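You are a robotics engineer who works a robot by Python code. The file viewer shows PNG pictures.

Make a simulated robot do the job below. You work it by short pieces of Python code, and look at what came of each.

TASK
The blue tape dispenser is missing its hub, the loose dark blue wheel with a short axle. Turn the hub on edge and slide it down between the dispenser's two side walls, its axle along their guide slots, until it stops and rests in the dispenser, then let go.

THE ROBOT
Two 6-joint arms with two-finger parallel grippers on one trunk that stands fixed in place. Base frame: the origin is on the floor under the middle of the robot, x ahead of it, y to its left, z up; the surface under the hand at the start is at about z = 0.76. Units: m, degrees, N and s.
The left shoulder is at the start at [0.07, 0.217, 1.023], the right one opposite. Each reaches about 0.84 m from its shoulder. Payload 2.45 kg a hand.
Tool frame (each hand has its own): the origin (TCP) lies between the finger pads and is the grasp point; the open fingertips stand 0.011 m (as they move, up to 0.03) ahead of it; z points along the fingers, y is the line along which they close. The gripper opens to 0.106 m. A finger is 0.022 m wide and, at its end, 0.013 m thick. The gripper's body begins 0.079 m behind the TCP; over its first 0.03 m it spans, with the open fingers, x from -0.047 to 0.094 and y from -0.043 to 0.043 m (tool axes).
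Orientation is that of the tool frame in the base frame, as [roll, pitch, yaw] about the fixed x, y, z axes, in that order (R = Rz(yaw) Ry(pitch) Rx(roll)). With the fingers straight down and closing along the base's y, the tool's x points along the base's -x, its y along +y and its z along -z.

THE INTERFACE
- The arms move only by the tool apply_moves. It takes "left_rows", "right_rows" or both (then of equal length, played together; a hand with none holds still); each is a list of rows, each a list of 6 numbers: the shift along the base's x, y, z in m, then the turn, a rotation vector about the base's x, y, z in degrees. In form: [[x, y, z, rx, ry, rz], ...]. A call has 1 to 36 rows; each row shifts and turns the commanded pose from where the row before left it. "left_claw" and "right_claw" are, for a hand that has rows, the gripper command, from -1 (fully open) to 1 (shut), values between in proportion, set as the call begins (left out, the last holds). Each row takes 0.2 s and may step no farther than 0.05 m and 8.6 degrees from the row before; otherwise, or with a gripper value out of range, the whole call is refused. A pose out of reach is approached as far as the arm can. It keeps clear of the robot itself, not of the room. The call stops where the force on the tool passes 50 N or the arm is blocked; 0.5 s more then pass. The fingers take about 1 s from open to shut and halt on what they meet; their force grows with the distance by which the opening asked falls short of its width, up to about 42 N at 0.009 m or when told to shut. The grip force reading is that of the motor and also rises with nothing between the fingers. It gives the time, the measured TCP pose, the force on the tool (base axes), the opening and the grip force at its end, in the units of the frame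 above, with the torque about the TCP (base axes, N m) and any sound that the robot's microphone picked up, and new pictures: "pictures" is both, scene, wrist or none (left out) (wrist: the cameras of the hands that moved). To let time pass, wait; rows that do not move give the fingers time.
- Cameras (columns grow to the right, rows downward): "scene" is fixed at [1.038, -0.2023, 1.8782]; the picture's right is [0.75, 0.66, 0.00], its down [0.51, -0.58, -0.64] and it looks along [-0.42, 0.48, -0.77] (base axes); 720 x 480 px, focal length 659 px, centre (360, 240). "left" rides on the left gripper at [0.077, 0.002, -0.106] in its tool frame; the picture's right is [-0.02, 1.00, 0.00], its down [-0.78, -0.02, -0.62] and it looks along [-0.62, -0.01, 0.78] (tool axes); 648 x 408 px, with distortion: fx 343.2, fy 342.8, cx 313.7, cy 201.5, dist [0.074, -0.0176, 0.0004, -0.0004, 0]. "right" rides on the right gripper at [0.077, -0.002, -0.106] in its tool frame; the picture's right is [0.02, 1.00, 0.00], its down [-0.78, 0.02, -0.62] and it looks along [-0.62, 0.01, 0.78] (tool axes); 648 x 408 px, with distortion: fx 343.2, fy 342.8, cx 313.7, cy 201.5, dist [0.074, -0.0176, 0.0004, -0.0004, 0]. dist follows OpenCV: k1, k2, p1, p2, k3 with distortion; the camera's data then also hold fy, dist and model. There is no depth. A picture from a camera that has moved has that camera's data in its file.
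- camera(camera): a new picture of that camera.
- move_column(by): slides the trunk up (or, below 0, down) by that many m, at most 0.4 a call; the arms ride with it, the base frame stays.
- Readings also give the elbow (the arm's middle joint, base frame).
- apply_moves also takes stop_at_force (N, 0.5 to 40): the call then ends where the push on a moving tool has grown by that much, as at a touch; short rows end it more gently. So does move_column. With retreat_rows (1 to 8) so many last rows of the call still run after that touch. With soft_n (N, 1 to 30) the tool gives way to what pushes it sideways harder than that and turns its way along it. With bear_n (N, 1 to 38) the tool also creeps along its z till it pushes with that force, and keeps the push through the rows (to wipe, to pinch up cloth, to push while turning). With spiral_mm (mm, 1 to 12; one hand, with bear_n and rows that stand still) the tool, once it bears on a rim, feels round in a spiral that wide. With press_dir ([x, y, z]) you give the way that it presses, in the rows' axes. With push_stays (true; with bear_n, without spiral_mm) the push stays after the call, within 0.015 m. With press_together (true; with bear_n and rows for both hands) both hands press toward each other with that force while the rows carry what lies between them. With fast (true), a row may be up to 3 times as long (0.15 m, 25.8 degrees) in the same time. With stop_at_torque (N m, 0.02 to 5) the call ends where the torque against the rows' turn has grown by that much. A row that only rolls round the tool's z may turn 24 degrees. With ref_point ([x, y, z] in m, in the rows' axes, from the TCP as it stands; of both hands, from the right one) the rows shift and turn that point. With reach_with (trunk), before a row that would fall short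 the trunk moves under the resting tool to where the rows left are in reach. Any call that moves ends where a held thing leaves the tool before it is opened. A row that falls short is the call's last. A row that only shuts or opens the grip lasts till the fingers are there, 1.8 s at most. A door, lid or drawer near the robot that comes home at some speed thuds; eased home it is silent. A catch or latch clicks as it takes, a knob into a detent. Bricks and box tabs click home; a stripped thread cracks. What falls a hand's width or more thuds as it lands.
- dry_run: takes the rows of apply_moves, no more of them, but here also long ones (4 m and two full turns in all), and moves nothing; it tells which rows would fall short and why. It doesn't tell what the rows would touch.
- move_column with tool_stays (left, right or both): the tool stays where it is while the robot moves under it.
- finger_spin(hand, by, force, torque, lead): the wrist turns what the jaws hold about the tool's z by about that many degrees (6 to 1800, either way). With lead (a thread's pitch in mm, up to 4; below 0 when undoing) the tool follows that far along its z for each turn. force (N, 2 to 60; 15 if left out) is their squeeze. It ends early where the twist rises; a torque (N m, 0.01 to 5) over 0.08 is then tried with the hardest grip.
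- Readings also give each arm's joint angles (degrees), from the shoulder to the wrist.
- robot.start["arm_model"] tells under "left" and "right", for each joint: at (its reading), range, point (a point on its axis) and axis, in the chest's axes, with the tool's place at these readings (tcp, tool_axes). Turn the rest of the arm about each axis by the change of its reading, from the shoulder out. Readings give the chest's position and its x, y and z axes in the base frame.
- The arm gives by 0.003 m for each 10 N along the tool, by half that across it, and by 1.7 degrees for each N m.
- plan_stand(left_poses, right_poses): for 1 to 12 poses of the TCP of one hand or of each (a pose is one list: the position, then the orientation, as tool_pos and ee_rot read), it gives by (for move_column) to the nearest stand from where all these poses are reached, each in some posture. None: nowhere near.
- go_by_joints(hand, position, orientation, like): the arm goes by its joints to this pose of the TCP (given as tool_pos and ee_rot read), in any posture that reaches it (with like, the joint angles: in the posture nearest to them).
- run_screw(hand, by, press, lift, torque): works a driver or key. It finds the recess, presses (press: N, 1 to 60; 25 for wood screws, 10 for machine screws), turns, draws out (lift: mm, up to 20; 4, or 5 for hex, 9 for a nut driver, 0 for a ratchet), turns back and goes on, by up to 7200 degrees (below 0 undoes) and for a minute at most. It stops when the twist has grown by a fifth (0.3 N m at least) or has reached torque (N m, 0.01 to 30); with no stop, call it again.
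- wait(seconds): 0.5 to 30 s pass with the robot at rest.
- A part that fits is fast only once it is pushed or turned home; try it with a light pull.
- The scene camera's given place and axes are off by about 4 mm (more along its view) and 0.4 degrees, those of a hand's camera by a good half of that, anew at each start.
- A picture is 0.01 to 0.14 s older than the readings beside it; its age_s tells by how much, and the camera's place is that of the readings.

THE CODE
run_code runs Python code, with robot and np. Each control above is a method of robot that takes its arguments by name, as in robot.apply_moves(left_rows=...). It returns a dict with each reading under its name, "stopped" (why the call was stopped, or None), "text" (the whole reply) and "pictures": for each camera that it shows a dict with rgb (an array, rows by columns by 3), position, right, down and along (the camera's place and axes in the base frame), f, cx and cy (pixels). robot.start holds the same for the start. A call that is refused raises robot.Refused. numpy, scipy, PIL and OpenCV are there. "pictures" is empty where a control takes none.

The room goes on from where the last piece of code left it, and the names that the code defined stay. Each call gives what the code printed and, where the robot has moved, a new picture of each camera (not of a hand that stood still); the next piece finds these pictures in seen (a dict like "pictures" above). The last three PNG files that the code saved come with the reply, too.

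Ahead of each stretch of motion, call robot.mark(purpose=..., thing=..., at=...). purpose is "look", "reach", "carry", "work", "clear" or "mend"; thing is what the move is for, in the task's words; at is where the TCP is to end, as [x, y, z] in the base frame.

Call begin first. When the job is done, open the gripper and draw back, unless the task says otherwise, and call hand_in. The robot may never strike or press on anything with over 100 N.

Request:
begin()

```text
The code runs in /workdir/runs/start0.
clock: 0.0
left_tool_pos: [0.3879, 0.49, 1.0975]
left_ee_rot: [-180.0, 0.1, 179.9]
left_force: [0.6, 0.5, 0.4]
left_wrist_torque: [0.02, -0.02, -0.03]
left_opening: 0.1062
left_finger_force: 0.1
left_joint angles: [6.2, 133.7, 0.0, 81.6, 132.7, -101.9, -6.2]
left_elbow: [0.0761, 0.4318, 1.2309]
right_tool_pos: [0.5949, 0.0248, 1.0429]
right_ee_rot: [-179.9, 0.0, -180.0]
right_force: [0.1, 0.2, 0.3]
right_wrist_torque: [0.02, 0.0, -0.01]
right_opening: 0.1057
right_finger_force: 0.1
right_joint angles: [112.2, -22.7, 0.0, 4.4, 9.2, -114.6, 25.1]
right_elbow: [0.3108, -0.1019, 1.1537]
trunk travel left (down, up): [-0.495, 0.445]
chest position: [0.0032, 0.001, 1.0221]
chest axes: [[1.0, -0.0002, -0.0029], [0.0002, 1.0, -0.0019], [0.0029, 0.0019, 1.0]]
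at 0 s; pictures: scene, right, left
```

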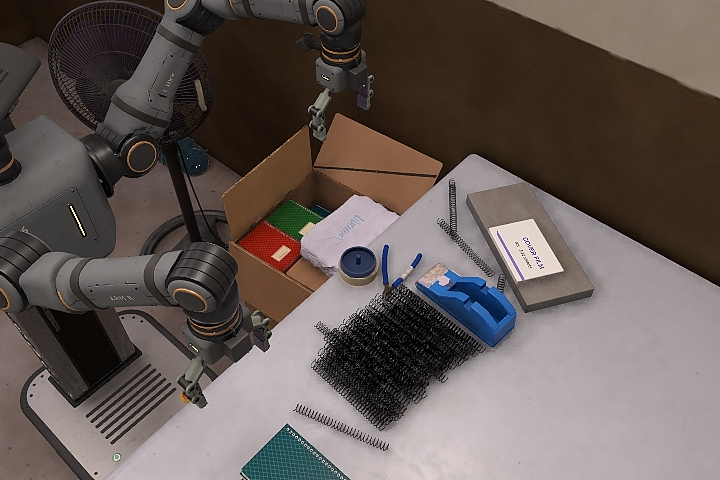

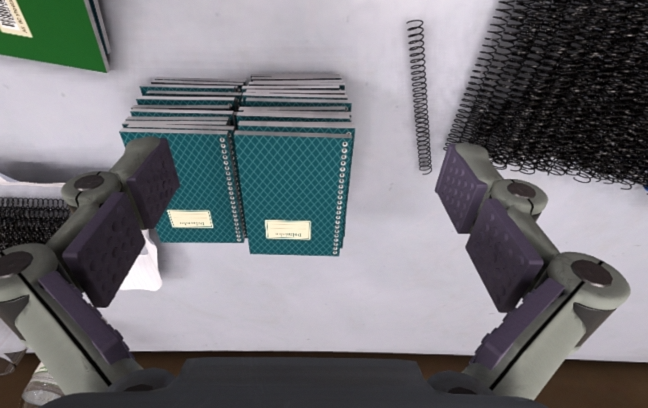

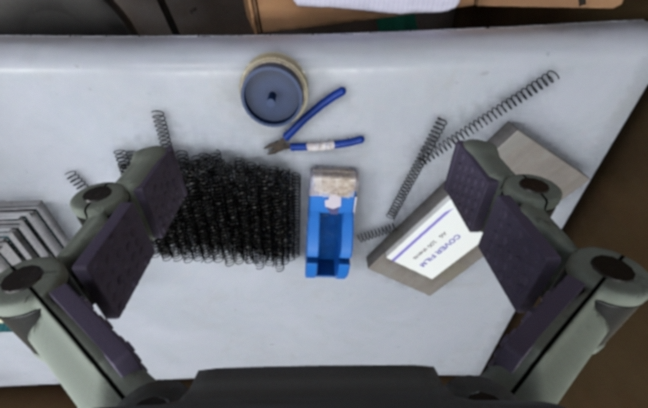

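```python
from PIL import Image
import cv2
S=robot.start
print(S.keys())
for k,p in S['pictures'].items():
    print(k,{a:b for a,b in p.items() if a!='rgb'})
print(S['arm_model'])
def crop(p,box,sc,name):
    im=Image.fromarray(p['rgb']).crop(box)
    im=im.resize((im.width*sc,im.height*sc),Image.BICUBIC); im.save(name)
crop(S['pictures']['scene'],(320,220,540,370),5,'a.png')
crop(S['pictures']['left'],(220,40,400,290),4,'b.png')
```

```text
dict_keys(['stopped', 'text', 'clock', 'left_tool_pos', 'left_ee_rot', 'left_force', 'left_wrist_torque', 'left_opening', 'left_finger_force', 'left_joint angles', 'left_elbow', 'right_tool_pos', 'right_ee_rot', 'right_force', 'right_wrist_torque', 'right_opening', 'right_finger_force', 'right_joint angles', 'right_elbow', 'trunk travel left (down, up)', 'chest position', 'chest axes', 'pictures', 'arm_model'])
scene {'position': array([ 1.038 , -0.2023,  1.8782]), 'right': array([0.7522, 0.6589, 0.    ]), 'down': array([ 0.5063, -0.578 , -0.6399]), 'along': array([-0.4216,  0.4814, -0.7685]), 'f': 659.4, 'cx': 360.0, 'cy': 240.0, 'age_s': 0.06}
right {'position': array([0.5168, 0.0253, 1.1487]), 'right': array([-2.080e-02,  9.998e-01, -6.000e-04]), 'down': array([0.7833, 0.0166, 0.6215]), 'along': array([ 0.6213,  0.0124, -0.7835]), 'f': 343.2, 'cx': 313.7, 'cy': 201.5, 'fy': 342.8, 'dist': array([ 0.074 , -0.0176,  0.0004, -0.0004,  0.    ]), 'model': 'radial', 'age_s': 0.03}
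left {'position': array([0.3107, 0.4908, 1.2037]), 'right': array([ 0.0222,  0.9997, -0.0025]), 'down': array([ 0.7852, -0.0158,  0.6191]), 'along': array([ 0.6189, -0.0157, -0.7853]), 'f': 343.2, 'cx': 313.7, 'cy': 201.5, 'fy': 342.8, 'dist': array([ 0.074 , -0.0176,  0.0004, -0.0004,  0.    ]), 'model': 'radial', 'age_s': 0.034}
{'left': {'at': [6.24, 133.65, 0.0, 81.61, 132.71, -101.87, -6.24], 'range': [[-66.0, 170.0], [-23.0, 147.0], [0.0, 0.0], [2.0, 144.0], [-164.0, 164.0], [-115.0, 55.0], [-172.0, 172.0]], 'point': [[0.067, 0.1457, 0.0009], [0.067, 0.2147, 0.001], [0.0602, 0.2792, 0.0624], [0.0735, 0.4296, 0.2089], [0.1672, 0.4616, 0.2503], [0.3803, 0.4847, 0.2965], [0.3806, 0.4848, 0.2415]], 'axis': [[0.0, -1.0, -0.0019], [0.9937, -0.0002, 0.1116], [0.0, 0.0, 0.0], [0.0808, 0.6917, -0.7177], [-0.9719, -0.1052, -0.2108], [0.1078, -0.9942, -0.0009], [-0.0051, -0.0015, 1.0]], 'slides': [False, False, False, False, False, False, False], 'tcp': [0.3814, 0.485, 0.0795], 'tool_axes': [[-1.0, 0.0009, -0.0051], [0.0009, 1.0, 0.0015], [0.0051, 0.0015, -1.0]]}, 'right': {'at': [112.17, -22.69, 0.0, 4.37, 9.22, -114.58, 25.07], 'range': [[-66.0, 170.0], [-23.0, 147.0], [0.0, 0.0], [2.0, 144.0], [-164.0, 164.0], [-115.0, 55.0], [-172.0, 172.0]], 'point': [[0.067, -0.1496, 0.0004], [0.067, -0.2186, 0.0002], [0.1432, -0.1842, 0.0316], [0.3098, -0.1041, 0.1321], [0.4077, -0.0635, 0.149], [0.5879, 0.0206, 0.2413], [0.5881, 0.0208, 0.1863]], 'axis': [[0.0, -1.0, -0.0019], [0.38, 0.0018, -0.925], [0.0, 0.0, 0.0], [0.3569, -0.9228, 0.1448], [0.8219, 0.3839, 0.4207], [0.4234, -0.9059, -0.0005], [0.0046, 0.0027, -1.0]], 'slides': [False, False, False, False, False, False, False], 'tcp': [0.5889, 0.0212, 0.0243], 'tool_axes': [[-1.0, 0.0004, -0.0046], [0.0004, 1.0, 0.0027], [0.0046, 0.0027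, -1.0]]}}
at 0 s; pictures: a.png, b.png
```

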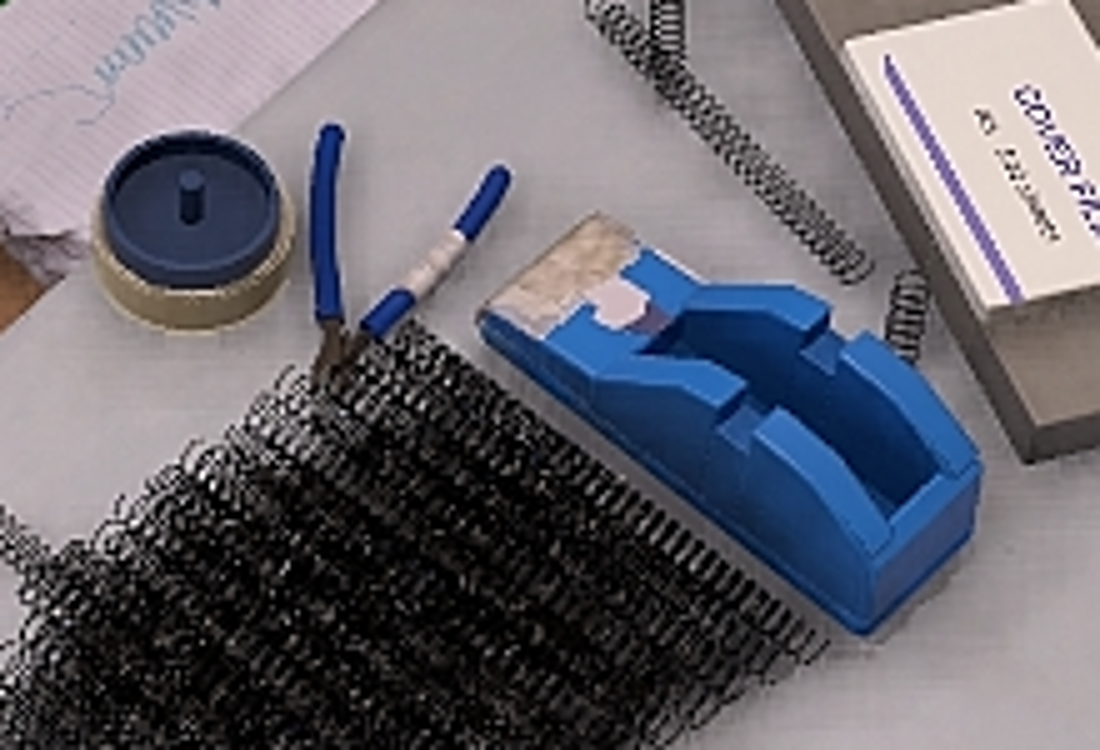

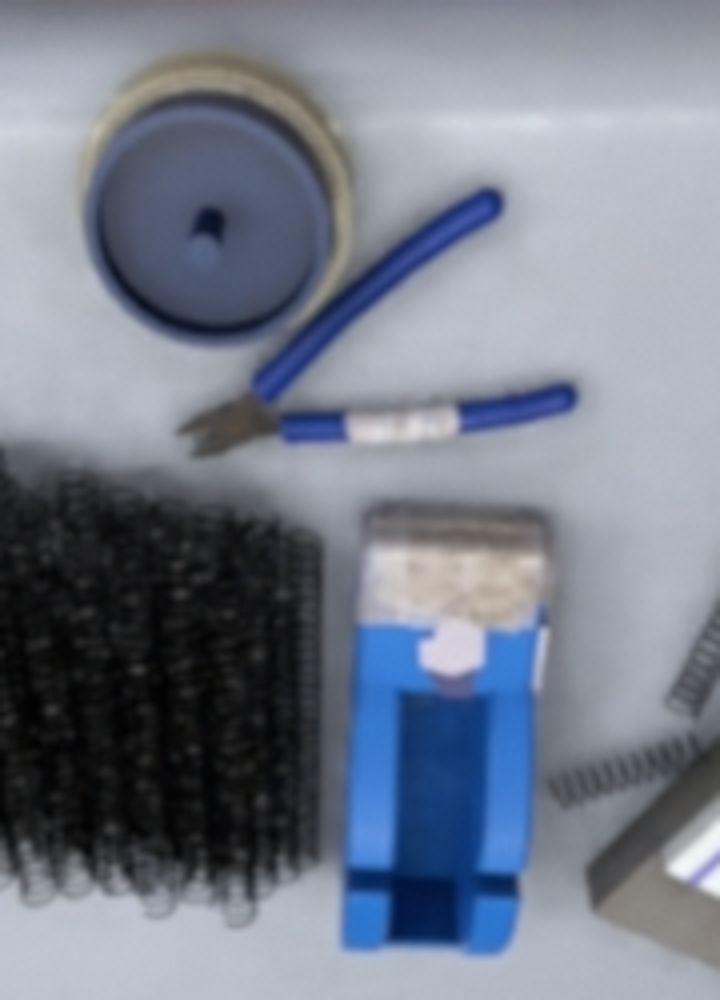

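```python
from scipy.spatial.transform import Rotation as Rot
from scipy.optimize import least_squares
np.set_printoptions(precision=4,suppress=True,linewidth=150)
def camR(p):
    R=np.array([p['right'],p['down'],p['along']]).T
    u,s,vt=np.linalg.svd(R); return u@vt
def KK(p): return np.array([[p['f'],0,p['cx']],[0,p.get('fy',p['f']),p['cy']],[0,0,1.]])
def DD(p): return np.array(p.get('dist',np.zeros(5)),float)
def ray(p,uv):
    x=cv2.undistortPoints(np.array([[uv]],float),KK(p),DD(p))[0,0]
    d=camR(p)@np.array([x[0],x[1],1]); return d/np.linalg.norm(d)
def proj(p,P):
    P=np.atleast_2d(np.array(P,float)); Q=(P-p['position'])@camR(p)
    return cv2.projectPoints(Q,np.zeros(3),np.zeros(3),KK(p),DD(p))[0][:,0]
def onz(p,uv,z):
    d=ray(p,uv); return p['position']+d*(z-p['position'][2])/d[2]
def tri(*obs):
    A=np.zeros((3,3));b=np.zeros(3)
    for p,uv in obs:
        d=ray(p,uv);M=np.eye(3)-np.outer(d,d);A+=M;b+=M@p['position']
    X=np.linalg.solve(A,b)
    return X,[np.round(proj(p,X)[0]-uv,1) for p,uv in obs]
from PIL import ImageDraw
def gcrop(p,box,sc,name,pts=None,step=10,gamma=1.0,rgb=None):
    a=p['rgb'] if rgb is None else rgb
    a=(255*(np.clip(a,0,255)/255.)**gamma).astype(np.uint8)
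    im=Image.fromarray(a).crop(box)
    im=im.resize((im.width*sc,im.height*sc),Image.BICUBIC); d=ImageDraw.Draw(im)
    for u in range(-(-box[0]//step)*step,box[2],step):
        x=(u+.5-box[0])*sc; d.line([(x,0),(x,8)],fill='yellow'); d.text((x+2,8),str(u),fill='yellow')
    for v in range(-(-box[1]//step)*step,box[3],step):
        y=(v+.5-box[1])*sc; d.line([(0,y),(8,y)],fill='yellow'); d.text((10,y-5),str(v),fill='yellow')
    if pts is not None:
        for u,v in pts:
            x=(u+.5-box[0])*sc;y=(v+.5-box[1])*sc; d.ellipse([x-1.2,y-1.2,x+1.2,y+1.2],fill='red')
    im.save(name)
def avgpic(cam,n=6):
    ps=[robot.camera(camera=cam)['pictures'][cam] for i in range(n)]
    p=dict(ps[-1]); p['rgb']=np.mean([q['rgb'].astype(float) for q in ps],0).round().astype(np.uint8); return p
sc0=avgpic('scene'); l0=avgpic('left')
gcrop(sc0,(330,235,390,295),16,'a.png',gamma=.7)
gcrop(sc0,(410,255,525,355),10,'b.png',gamma=.8)
gcrop(l0,(230,45,320,135),11,'c.png',gamma=.8)
```

```text
at 0 s; pictures: a.png, b.png, c.png
```

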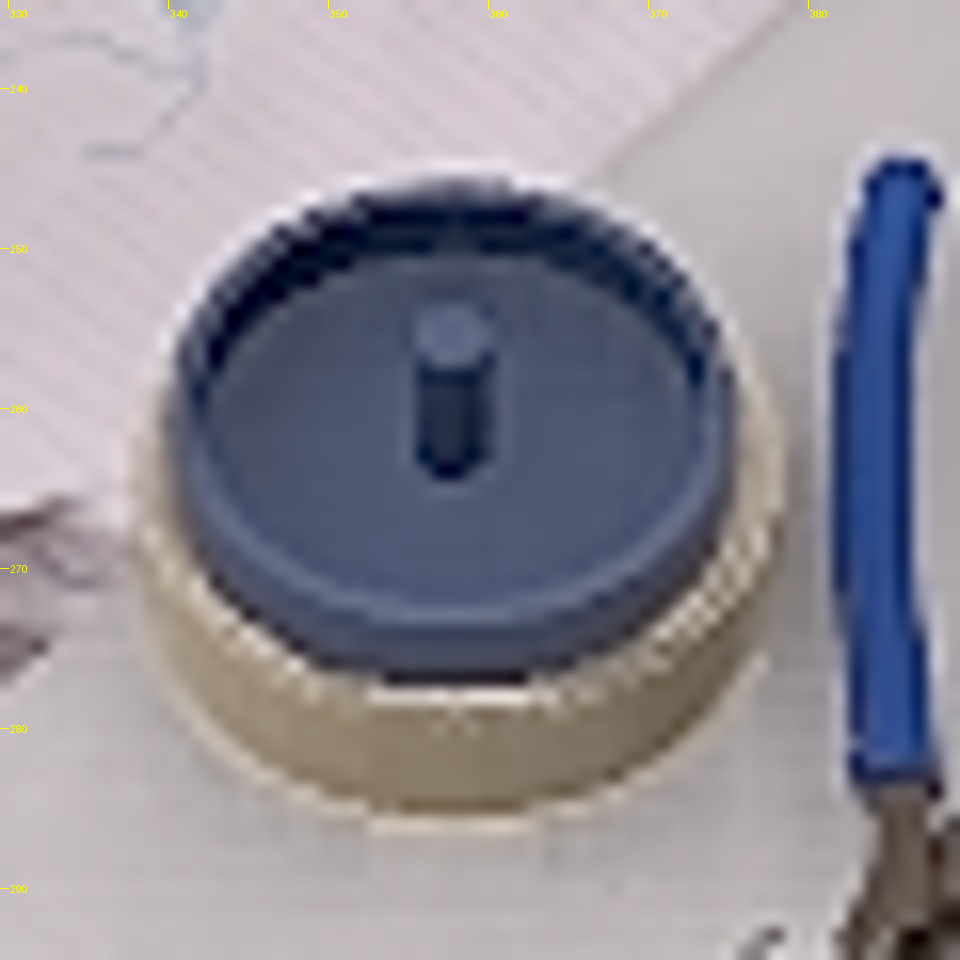

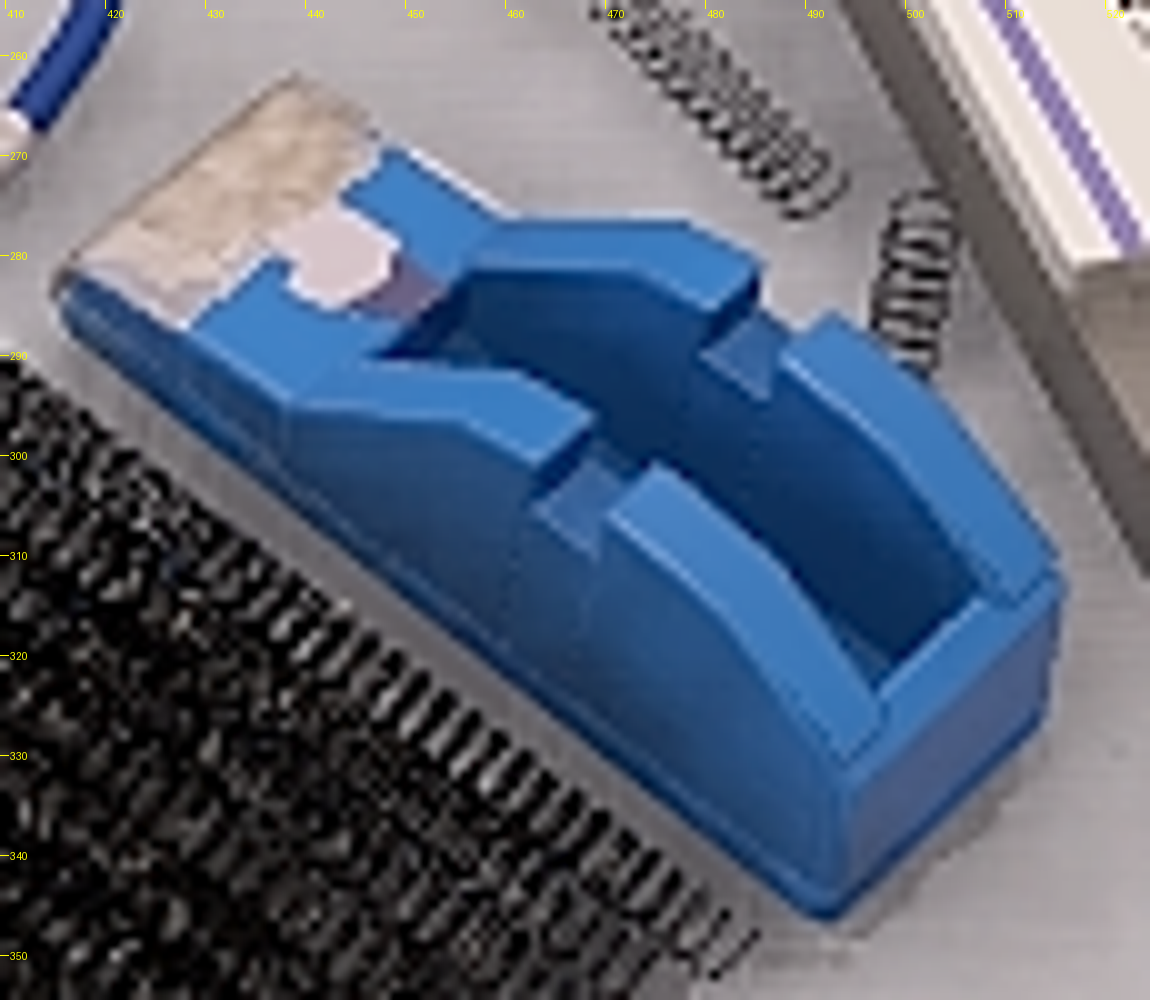

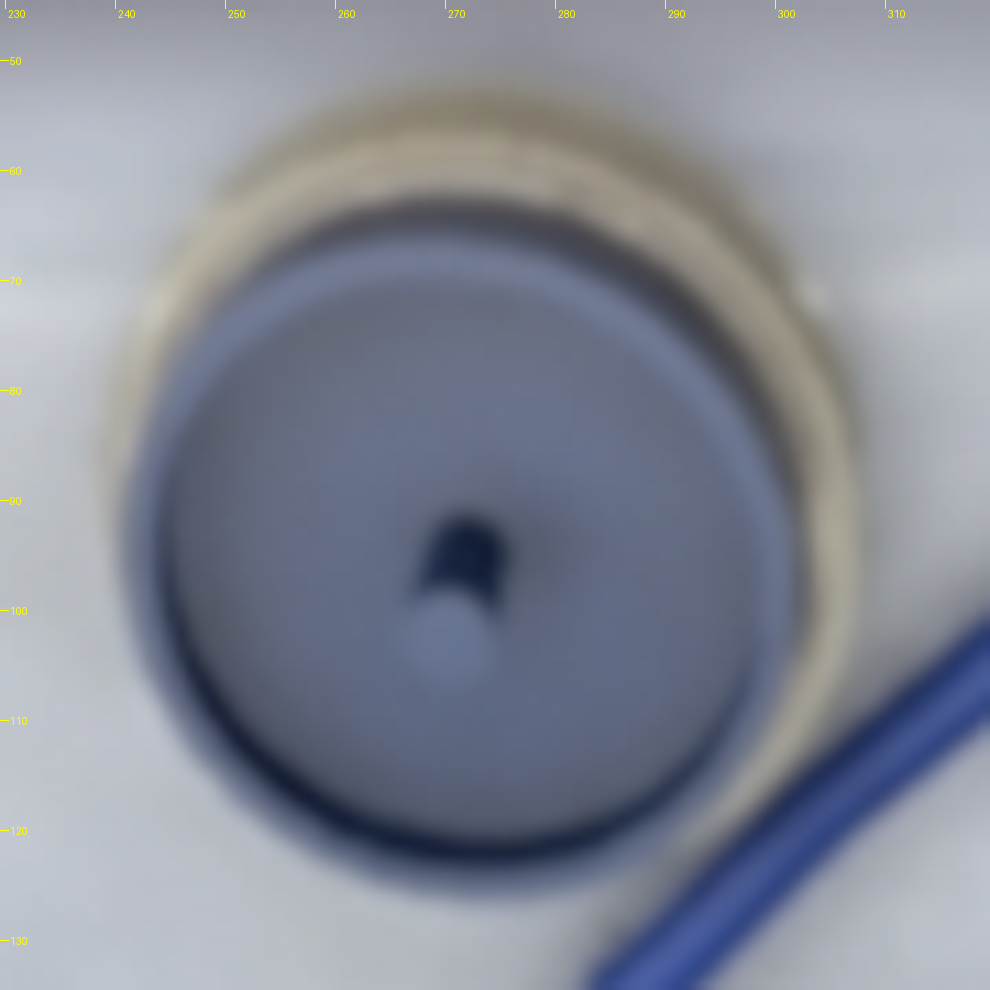

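```python
gcrop(l0,(295,160,370,285),8,'c.png',gamma=.8)
print('axle top',tri((sc0,(357.9,255.4)),(l0,(270.2,102.3))))
print('axle base',tri((sc0,(357.7,262.6)),(l0,(271.9,95))))
print('pliers tip',tri((sc0,(386,245.5)),(l0,(343,90))))
print('pliers tip2',tri((sc0,(419.5,254.5)),(l0,(361.5,139))))
print('sticker',tri((sc0,(443.5,280)),(l0,(332.5,202))))
```

```text
axle top (array([0.4729, 0.4348, 0.8052]), [array([-0.4,  0.1]), array([0.7, 0.5])])
axle base (array([0.473 , 0.4344, 0.7815]), [array([-0.3,  0.1]), array([0.5, 0.4])])
pliers tip (array([0.4768, 0.5246, 0.7585]), [array([-0.1,  0.1]), array([0.2, 0.1])])
pliers tip2 (array([0.548 , 0.5531, 0.759 ]), [array([ 0., -0.]), array([-0., -0.])])
sticker (array([0.6391, 0.5118, 0.7894]), [array([-0.2,  0.1]), array([0.2, 0.2])])
at 0 s; pictures: c.png
```

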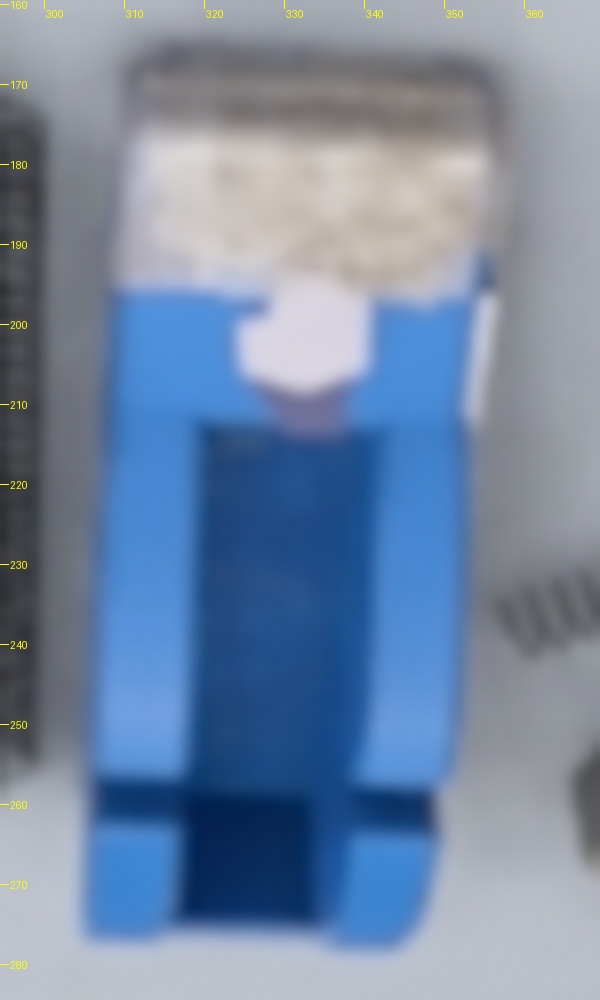

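```python
def s_(x,y): return (410+x/10-.5,255+y/10-.5)
def l_(x,y): return (295+x/8-.5,160+y/8-.5)
pairs={'nfo':((537,467),(92,778)),'nfi':((597,415),(184,781)),'nro':((607,515),(90,822)),'nri':((660,463),(180,824)),
'ffi':((708,311),(355,786)),'ffo':((760,262),(445,788)),'fri':((780,357),(352,832)),'fro':((833,311),(440,834))}
for k,(a,b) in pairs.items(): print(k,tri((sc0,s_(*a)),(l0,l_(*b))))
# hub circle points
def sa(x,y): return (330+x/16-.5,235+y/16-.5)
def lc(x,y): return (230+x/11-.5,45+y/11-.5)
def circfit(P):
    r=least_squares(lambda x:np.linalg.norm(P[:,:2]-x[:2],axis=1)-x[2],[*P[:,:2].mean(0),.03]); return r.x,np.std(r.fun)
for z in (0.785,0.79,0.795):
    P=np.array([onz(l0,lc(*q),z) for q in [(430,232),(122,540),(490,900),(795,600),(220,315),(680,335),(220,785),(710,815)]])
    Q=np.array([onz(sc0,sa(*q),z) for q in [(455,182),(173,410),(735,405),(455,625)]])
    print(z,circfit(P),circfit(Q))
for z in (0.75,0.755,0.76,.77,.775,.78): print(z,onz(sc0,sa(455,815),z),onz(sc0,sa(455,685),z),onz(sc0,sa(455,725),z),onz(sc0,s_(828,918),z))
```

```text
nfo (array([0.7136, 0.4686, 0.8325]), [array([ 0.1, -0.1]), array([-0.2, -0.1])])
nfi (array([0.7151, 0.4865, 0.8321]), [array([ 0.2, -0.1]), array([-0.2, -0.2])])
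nro (array([0.7292, 0.4684, 0.8307]), [array([-0.3,  0.2]), array([0.4, 0.3])])
nri (array([0.73  , 0.4859, 0.8303]), [array([-0.,  0.]), array([0., 0.])])
ffi (array([0.7171, 0.5205, 0.8324]), [array([ 0., -0.]), array([-0., -0.])])
ffo (array([0.718 , 0.5379, 0.832 ]), [array([ 0.2, -0.2]), array([-0.3, -0.2])])
fri (array([0.7332, 0.521 , 0.8306]), [array([-0.3,  0.2]), array([0.3, 0.2])])
fro (array([0.7346, 0.5383, 0.8297]), [array([-0.,  0.]), array([0., 0.])])
0.785 (array([0.4749, 0.4334, 0.0382]), np.float64(0.00025524124019561797)) (array([0.47  , 0.4394, 0.037 ]), np.float64(1.4829365353285706e-05))
0.79 (array([0.473 , 0.4341, 0.0378]), np.float64(0.0002521932196535065)) (array([0.4726, 0.4365, 0.0368]), np.float64(1.4761539862295208e-05))
0.795 (array([0.471 , 0.4348, 0.0373]), np.float64(0.00024914519911139956)) (array([0.4752, 0.4335, 0.0367]), np.float64(1.4693714371327077e-05))
0.75 [0.4978 0.4079 0.75  ] [0.4837 0.4239 0.75  ] [0.4881 0.4189 0.75  ] [0.7933 0.4713 0.75  ]
0.755 [0.5002 0.4052 0.755 ] [0.4862 0.4211 0.755 ] [0.4905 0.4162 0.755 ] [0.7944 0.4683 0.755 ]
0.76 [0.5026 0.4025 0.76  ] [0.4886 0.4183 0.76  ] [0.4929 0.4134 0.76  ] [0.7954 0.4653 0.76  ]
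0.77 [0.5073 0.3971 0.77  ] [0.4935 0.4128 0.77  ] [0.4978 0.4079 0.77  ] [0.7976 0.4593 0.77  ]
0.775 [0.5097 0.3944 0.775 ] [0.496 0.41  0.775] [0.5003 0.4052 0.775 ] [0.7987 0.4564 0.775 ]
0.78 [0.5121 0.3917 0.78  ] [0.4985 0.4072 0.78  ] [0.5027 0.4024 0.78  ] [0.7998 0.4534 0.78  ]
at 0 s; pictures: none, as the robot has not moved
```

```python
r0=avgpic('right')
gcrop(r0,(420,130,560,320),6,'a.png',gamma=.6)
gcrop(sc0,(165,300,285,420),8,'b.png',gamma=.7)
gcrop(sc0,(285,20,395,150),8,'c.png',gamma=.6)
def onplane(p,uv,P0,n):
    d=ray(p,uv); return p['position']+d*np.dot(np.array(P0)-p['position'],n)/np.dot(d,n)
for q in [(115,420),(195,420),(385,425),(470,425)]: print(onz(l0,l_(*q),0.7895))
for q in [(285,405),(375,357),(470,268),(505,218),(62,280),(297,76)]: print(onz(sc0,s_(*q),0.7895))
for yaw in (-4,-5):
    n=np.array([-np.sin(np.radians(yaw)),np.cos(np.radians(yaw)),0])
    print(yaw)
    for q in [(285,405),(460,422),(537,467),(535,512),(595,555),(607,515),(680,565),(735,615),(790,685),(845,770),(835,900)]:
        print(q,onplane(sc0,s_(*q),[0.7214,0.4685,0.83],n))
    for q in [(470,268),(635,270),(708,311),(703,355),(765,398),(780,357),(850,405),(900,455),(950,520),(1005,600)]:
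        print(q,onplane(sc0,s_(*q),[0.7251,0.5207,0.83],n))
print('table edge',[onz(l0,q,0.757) for q in [(100,35),(250,35),(400,30),(270,55)]])
```

```text
[0.658  0.4745 0.7895]
[0.6584 0.4902 0.7895]
[0.6604 0.5276 0.7895]
[0.6607 0.5443 0.7895]
[0.6533 0.4748 0.7895]
[0.6599 0.4962 0.7895]
[0.6612 0.527  0.7895]
[0.6591 0.5421 0.7895]
[0.6004 0.4697 0.7895]
[0.6048 0.5435 0.7895]
-4
(285, 405) [0.6542 0.4732 0.792 ]
(460, 422) [0.6945 0.4704 0.8273]
(537, 467) [0.7131 0.4691 0.8312]
(535, 512) [0.7147 0.469  0.8176]
(595, 555) [0.7294 0.4679 0.8184]
(607, 515) [0.73   0.4679 0.8327]
(680, 565) [0.7474 0.4667 0.8342]
(735, 615) [0.761  0.4657 0.8318]
(790, 685) [0.7756 0.4647 0.8237]
(845, 770) [0.791  0.4636 0.8113]
(835, 900) [0.7965 0.4632 0.7706]
(470, 268) [0.6622 0.5251 0.7923]
(635, 270) [0.6991 0.5225 0.8275]
(708, 311) [0.7167 0.5213 0.8311]
(703, 355) [0.7179 0.5212 0.8175]
(765, 398) [0.7331 0.5201 0.8183]
(780, 357) [0.7341 0.5201 0.833 ]
(850, 405) [0.7509 0.5189 0.8339]
(900, 455) [0.7636 0.518  0.8302]
(950, 520) [0.7772 0.5171 0.8223]
(1005, 600) [0.7927 0.516  0.8112]
-5
(285, 405) [0.6535 0.4744 0.79  ]
(460, 422) [0.6943 0.4709 0.8265]
(537, 467) [0.713  0.4692 0.831 ]
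(535, 512) [0.7146 0.4691 0.8174]
(595, 555) [0.7295 0.4678 0.8186]
(607, 515) [0.7301 0.4677 0.8329]
(680, 565) [0.7476 0.4662 0.8349]
(735, 615) [0.7613 0.465  0.8329]
(790, 685) [0.7759 0.4637 0.8252]
(845, 770) [0.7914 0.4624 0.8133]
(835, 900) [0.797  0.4619 0.7728]
(470, 268) [0.6616 0.5263 0.7906]
(635, 270) [0.6989 0.523  0.8268]
(708, 311) [0.7166 0.5214 0.8309]
(703, 355) [0.7178 0.5213 0.8173]
(765, 398) [0.7332 0.52   0.8185]
(780, 357) [0.7341 0.5199 0.8332]
(850, 405) [0.7511 0.5184 0.8346]
(900, 455) [0.7639 0.5173 0.8312]
(950, 520) [0.7776 0.5161 0.8237]
(1005, 600) [0.7931 0.5148 0.813 ]
table edge [array([0.4096, 0.2378, 0.757 ]), array([0.41  , 0.4121, 0.757 ]), array([0.4088, 0.5886, 0.757 ]), array([0.4324, 0.4333, 0.757 ])]
at 0 s; pictures: a.png, b.png, c.png
```

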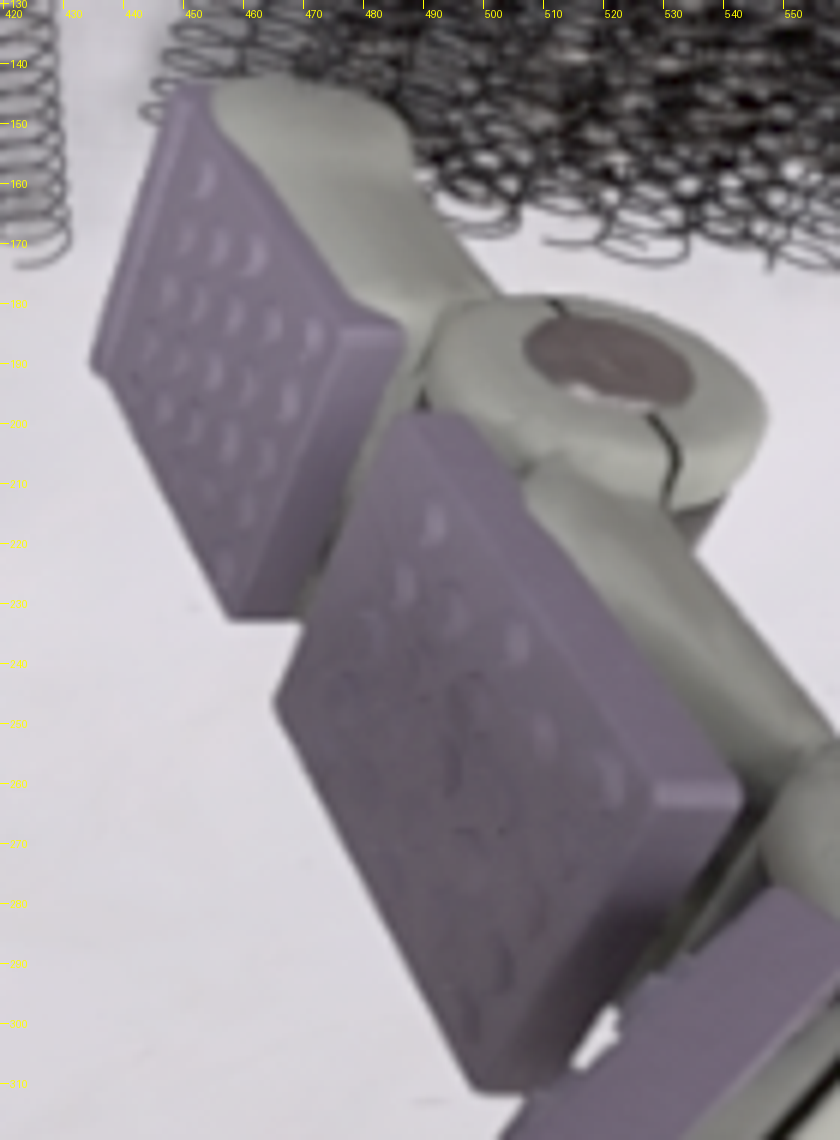

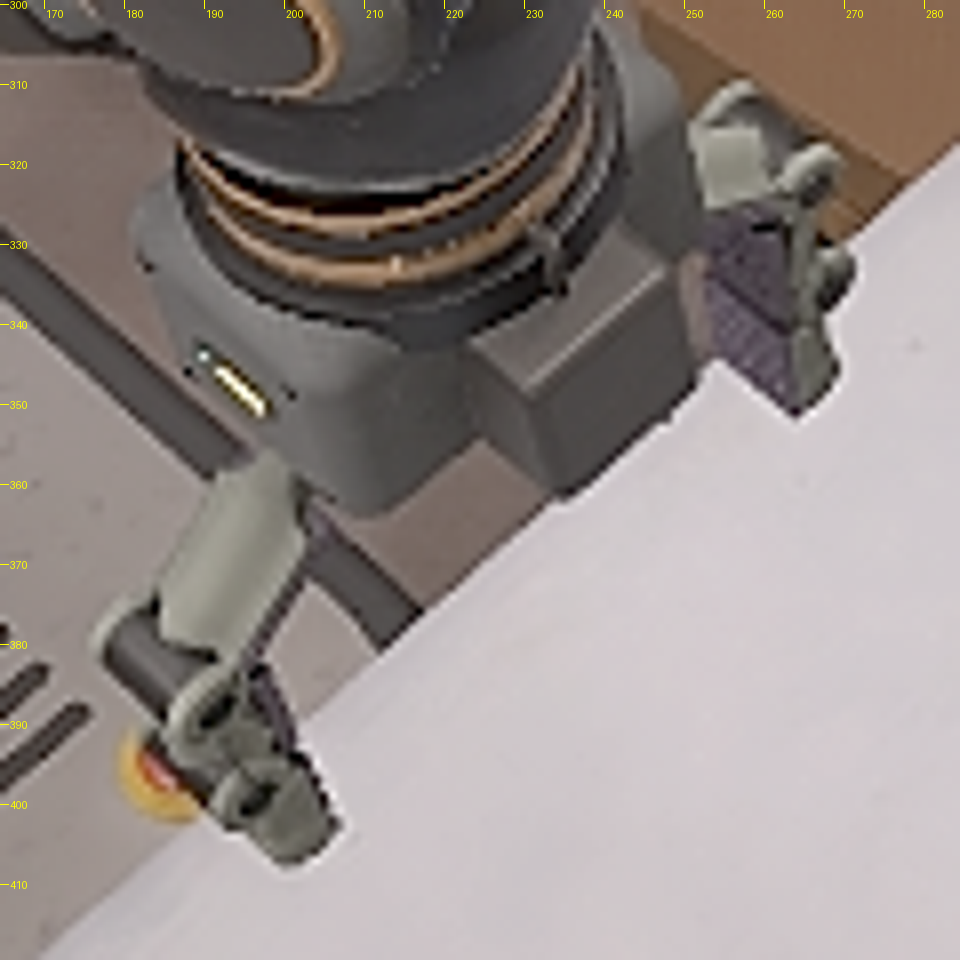

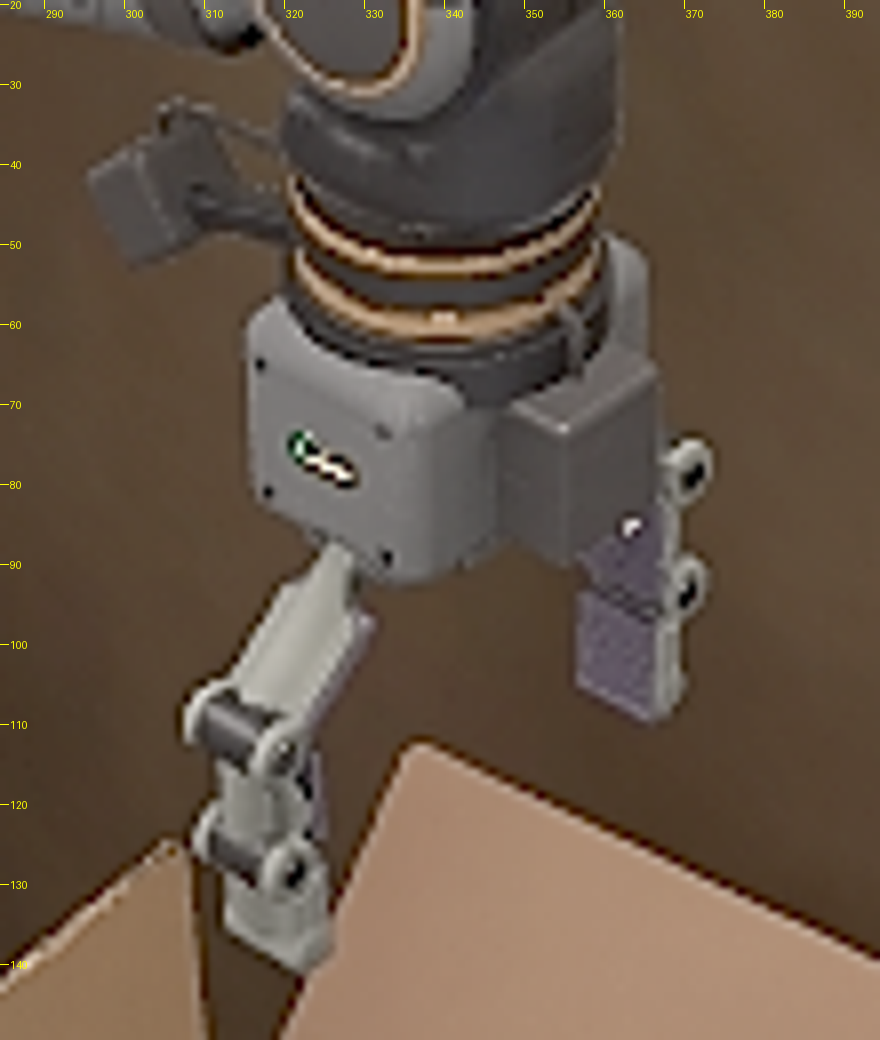

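```python
def Rof(e): return Rot.from_euler('xyz',e,degrees=True).as_matrix()
def totool(p,pos,rot):
    R=Rof(rot); q=dict(p); q['position']=R.T@(p['position']-np.array(pos))
    for k in('right','down','along'): q[k]=R.T@p[k]
    return q
rt=totool(r0,S['right_tool_pos'],S['right_ee_rot'])
def r_(x,y): return (420+x/6-.5,130+y/6-.5)
print('pad',[onplane(rt,r_(*q),[0,0.053,0],[0,1,0]) for q in [(175,88),(90,368),(228,618),(342,330)]])
for xx in (0.011,0.013):
    print(xx)
    for q in [(175,88),(215,90),(290,76),(380,95),(412,150),(500,295),(610,360),(425,370),(768,415),(560,295),(700,500),(400,415),(655,795),(745,795),(695,550),(835,735)]:
        print(q,onplane(rt,r_(*q),[xx,0,0],[1,0,0]))
    for q in [(593,272),(631,290),(548,260)]: print(q,onplane(rt,q,[xx,0,0],[1,0,0]))
AM=S['arm_model']['left']
def fk(q,chest=None):
    chest=np.array(S['chest position']) if chest is None else np.array(chest)
    Cx=np.array(S['chest axes']).T
    R=np.eye(3);t=np.zeros(3);pts=[]
    for i in range(7):
        p=np.array(AM['point'][i]);a=np.array(AM['axis'][i])
        pts.append(chest+Cx@(R@p+t))
        if i==2: continue
        Ri=Rot.from_rotvec(a/np.linalg.norm(a)*np.radians(q[i]-AM['at'][i])).as_matrix()
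        t=t+R@(p-Ri@p);R=R@Ri
    return chest+Cx@(R@np.array(AM['tcp'])+t),Cx@R@np.array(AM['tool_axes']).T,np.array(pts)
idx=[0,1,3,4,5,6]; lo=np.array(AM['range'])[idx,0];hi=np.array(AM['range'])[idx,1]
def ik(P,R,q0,chest=None):
    def f(x):
        q=np.zeros(7);q[idx]=x;p,r,_=fk(q,chest)
        return np.r_[(p-P),0.2*Rot.from_matrix(r@R.T).as_rotvec()]
    s=least_squares(f,np.clip(np.array(q0,float)[idx],lo+.01,hi-.01),bounds=(lo,hi),xtol=1e-9,ftol=1e-9,gtol=1e-12,max_nfev=80)
    q=np.zeros(7);q[idx]=s.x;return q,np.linalg.norm(s.fun)
def allik(P,R,chest=None,n=14):
    out=[];rs=np.random.RandomState(0)
    for i in range(n):
        q0=np.zeros(7);q0[idx]=rs.uniform(lo,hi);q,e=ik(P,R,q0,chest)
        if e<1e-3 and not any(np.abs(q-o).max()<3 for o in out): out.append(q)
    return out
print(fk(AM['at']))
```

```text
pad [array([0.0143, 0.053 , 0.0109]), array([-0.0077,  0.053 ,  0.0109]), array([-0.0057,  0.053 , -0.0165]), array([ 0.0152,  0.053 , -0.0166])]
0.011
(175, 88) [0.011  0.0558 0.0171]
(215, 90) [0.011  0.0583 0.0168]
(290, 76) [0.011  0.0639 0.0188]
(380, 95) [0.011  0.0689 0.0163]
(412, 150) [0.011  0.0682 0.0093]
(500, 295) [ 0.011   0.0667 -0.0069]
(610, 360) [ 0.011   0.0699 -0.0131]
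(425, 370) [ 0.011   0.0596 -0.0143]
(768, 415) [ 0.011   0.0758 -0.0179]
(560, 295) [ 0.011   0.0701 -0.0069]
(700, 500) [ 0.011   0.0687 -0.025 ]
(400, 415) [ 0.011   0.0567 -0.0183]
(655, 795) [ 0.011   0.0569 -0.0448]
(745, 795) [ 0.011   0.0607 -0.0446]
(695, 550) [ 0.011   0.0666 -0.0288]
(835, 735) [ 0.011   0.0664 -0.041 ]
(593, 272) [ 0.011   0.0709 -0.0475]
(631, 290) [ 0.011   0.0761 -0.0527]
(548, 260) [ 0.011   0.0621 -0.0439]
0.013
(175, 88) [0.013  0.0541 0.0134]
(215, 90) [0.013  0.0566 0.0132]
(290, 76) [0.013  0.062  0.0151]
(380, 95) [0.013  0.0668 0.0127]
(412, 150) [0.013  0.0661 0.0058]
(500, 295) [ 0.013   0.0647 -0.0099]
(610, 360) [ 0.013   0.0679 -0.0159]
(425, 370) [ 0.013   0.0578 -0.017 ]
(768, 415) [ 0.013   0.0735 -0.0205]
(560, 295) [ 0.013   0.068  -0.0098]
(700, 500) [ 0.013   0.0667 -0.0274]
(400, 415) [ 0.013  0.055 -0.021]
(655, 795) [ 0.013   0.0552 -0.0466]
(745, 795) [ 0.013   0.0589 -0.0465]
(695, 550) [ 0.013   0.0646 -0.0311]
(835, 735) [ 0.013   0.0644 -0.0429]
(593, 272) [ 0.013   0.0688 -0.0493]
(631, 290) [ 0.013   0.0739 -0.0543]
(548, 260) [ 0.013   0.0603 -0.0458]
(array([0.3849, 0.4861, 1.0996]), array([[-1.    ,  0.0011,  0.0022],
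       [ 0.0011,  1.    , -0.0004],
       [-0.0022, -0.0004, -1.    ]]), array([[0.0702, 0.1467, 1.0225],
       [0.0702, 0.2157, 1.0225],
       [0.0636, 0.2803, 1.0838],
       [0.0774, 0.431 , 1.23  ],
       [0.1712, 0.463 , 1.271 ],
       [0.3845, 0.4862, 1.3166],
       [0.3846, 0.4862, 1.2616]]))
at 0 s; pictures: none, as the robot has not moved
```

```python
def Rt(y,z):
    z=np.array(z,float);z/=np.linalg.norm(z);y=np.array(y,float);y-=z*(y@z);y/=np.linalg.norm(y)
    return np.array([np.cross(y,z),y,z]).T
def eul(R): return Rot.from_matrix(R).as_euler('xyz',degrees=True)
for tau in (12,15,18):
    t=np.radians(tau)
    Rp=Rt([0,1,0],[np.sin(t),0,-np.cos(t)]); Pp=np.array([0.473,0.435+0.035,0.785])-0.03*Rp[:,2]
    a=np.radians(tau+4.5)
    Ri=Rt([0,0,1],[np.sin(a),np.cos(a),0]); Pi=np.array([0.7235,0.497,0.858])-0.03*Ri[:,2]
    print('tau',tau)
    for nm,P,R in (('pre',Pp+[0,0,.07],Rp),('pick',Pp,Rp),('above',Pi+[0,0,.06],Ri),('ins',Pi,Ri)):
        print(nm,P,eul(R),[np.round(q) for q in allik(P,R)])
    print(robot.plan_stand(left_poses=[[*Pp,*eul(Rp)],[*Pi,*eul(Ri)]])['text'])
gcrop(l0,(420,125,570,325),5,'a.png',gamma=.5)
gcrop(l0,(60,125,210,325),5,'b.png',gamma=.5)
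```

```text
tau 12
pre [0.4668 0.47   0.8843] [180.  12. 180.] [array([  24.,   74.,    0.,  101.,   77., -104.,   11.]), array([  0., 106.,   0., 101., 103., -75.,  11.])]
pick [0.4668 0.47   0.8143] [180.  12. 180.] [array([  4.,  85.,   0., 103.,  83., -84.,  13.]), array([ -3.,  95.,   0., 103.,  92., -74.,  13.])]
above [0.715  0.4682 0.918 ] [ 90.    0.  163.5] [array([ 56.,   5.,   0.,  46., -83., -71., -13.])]
ins [0.715  0.4682 0.858 ] [ 90.    0.  163.5] [array([ 55.,   4.,   0.,  36., -87., -70.,  -2.])]
by: -0.1
tau 15
pre [0.4652 0.47   0.884 ] [180.  15. 180.] []
pick [0.4652 0.47   0.814 ] [180.  15. 180.] []
above [0.7135 0.4687 0.918 ] [ 90.    0.  160.5] [array([ 52.,   5.,   0.,  53., -80., -68., -16.])]
ins [0.7135 0.4687 0.858 ] [ 90.    0.  160.5] [array([ 51.,   5.,   0.,  45., -84., -67.,  -6.])]
by: -0.1
tau 18
pre [0.4637 0.47   0.8835] [180.  18. 180.] []
pick [0.4637 0.47   0.8135] [180.  18. 180.] []
above [0.712  0.4693 0.918 ] [ 90.    0.  157.5] [array([ 49.,   6.,   0.,  58., -78., -65., -19.])]
ins [0.712  0.4693 0.858 ] [ 90.    0.  157.5] [array([ 47.,   6.,   0.,  51., -82., -64.,  -9.])]
by: -0.2
at 0 s; pictures: scene, a.png, b.png
```

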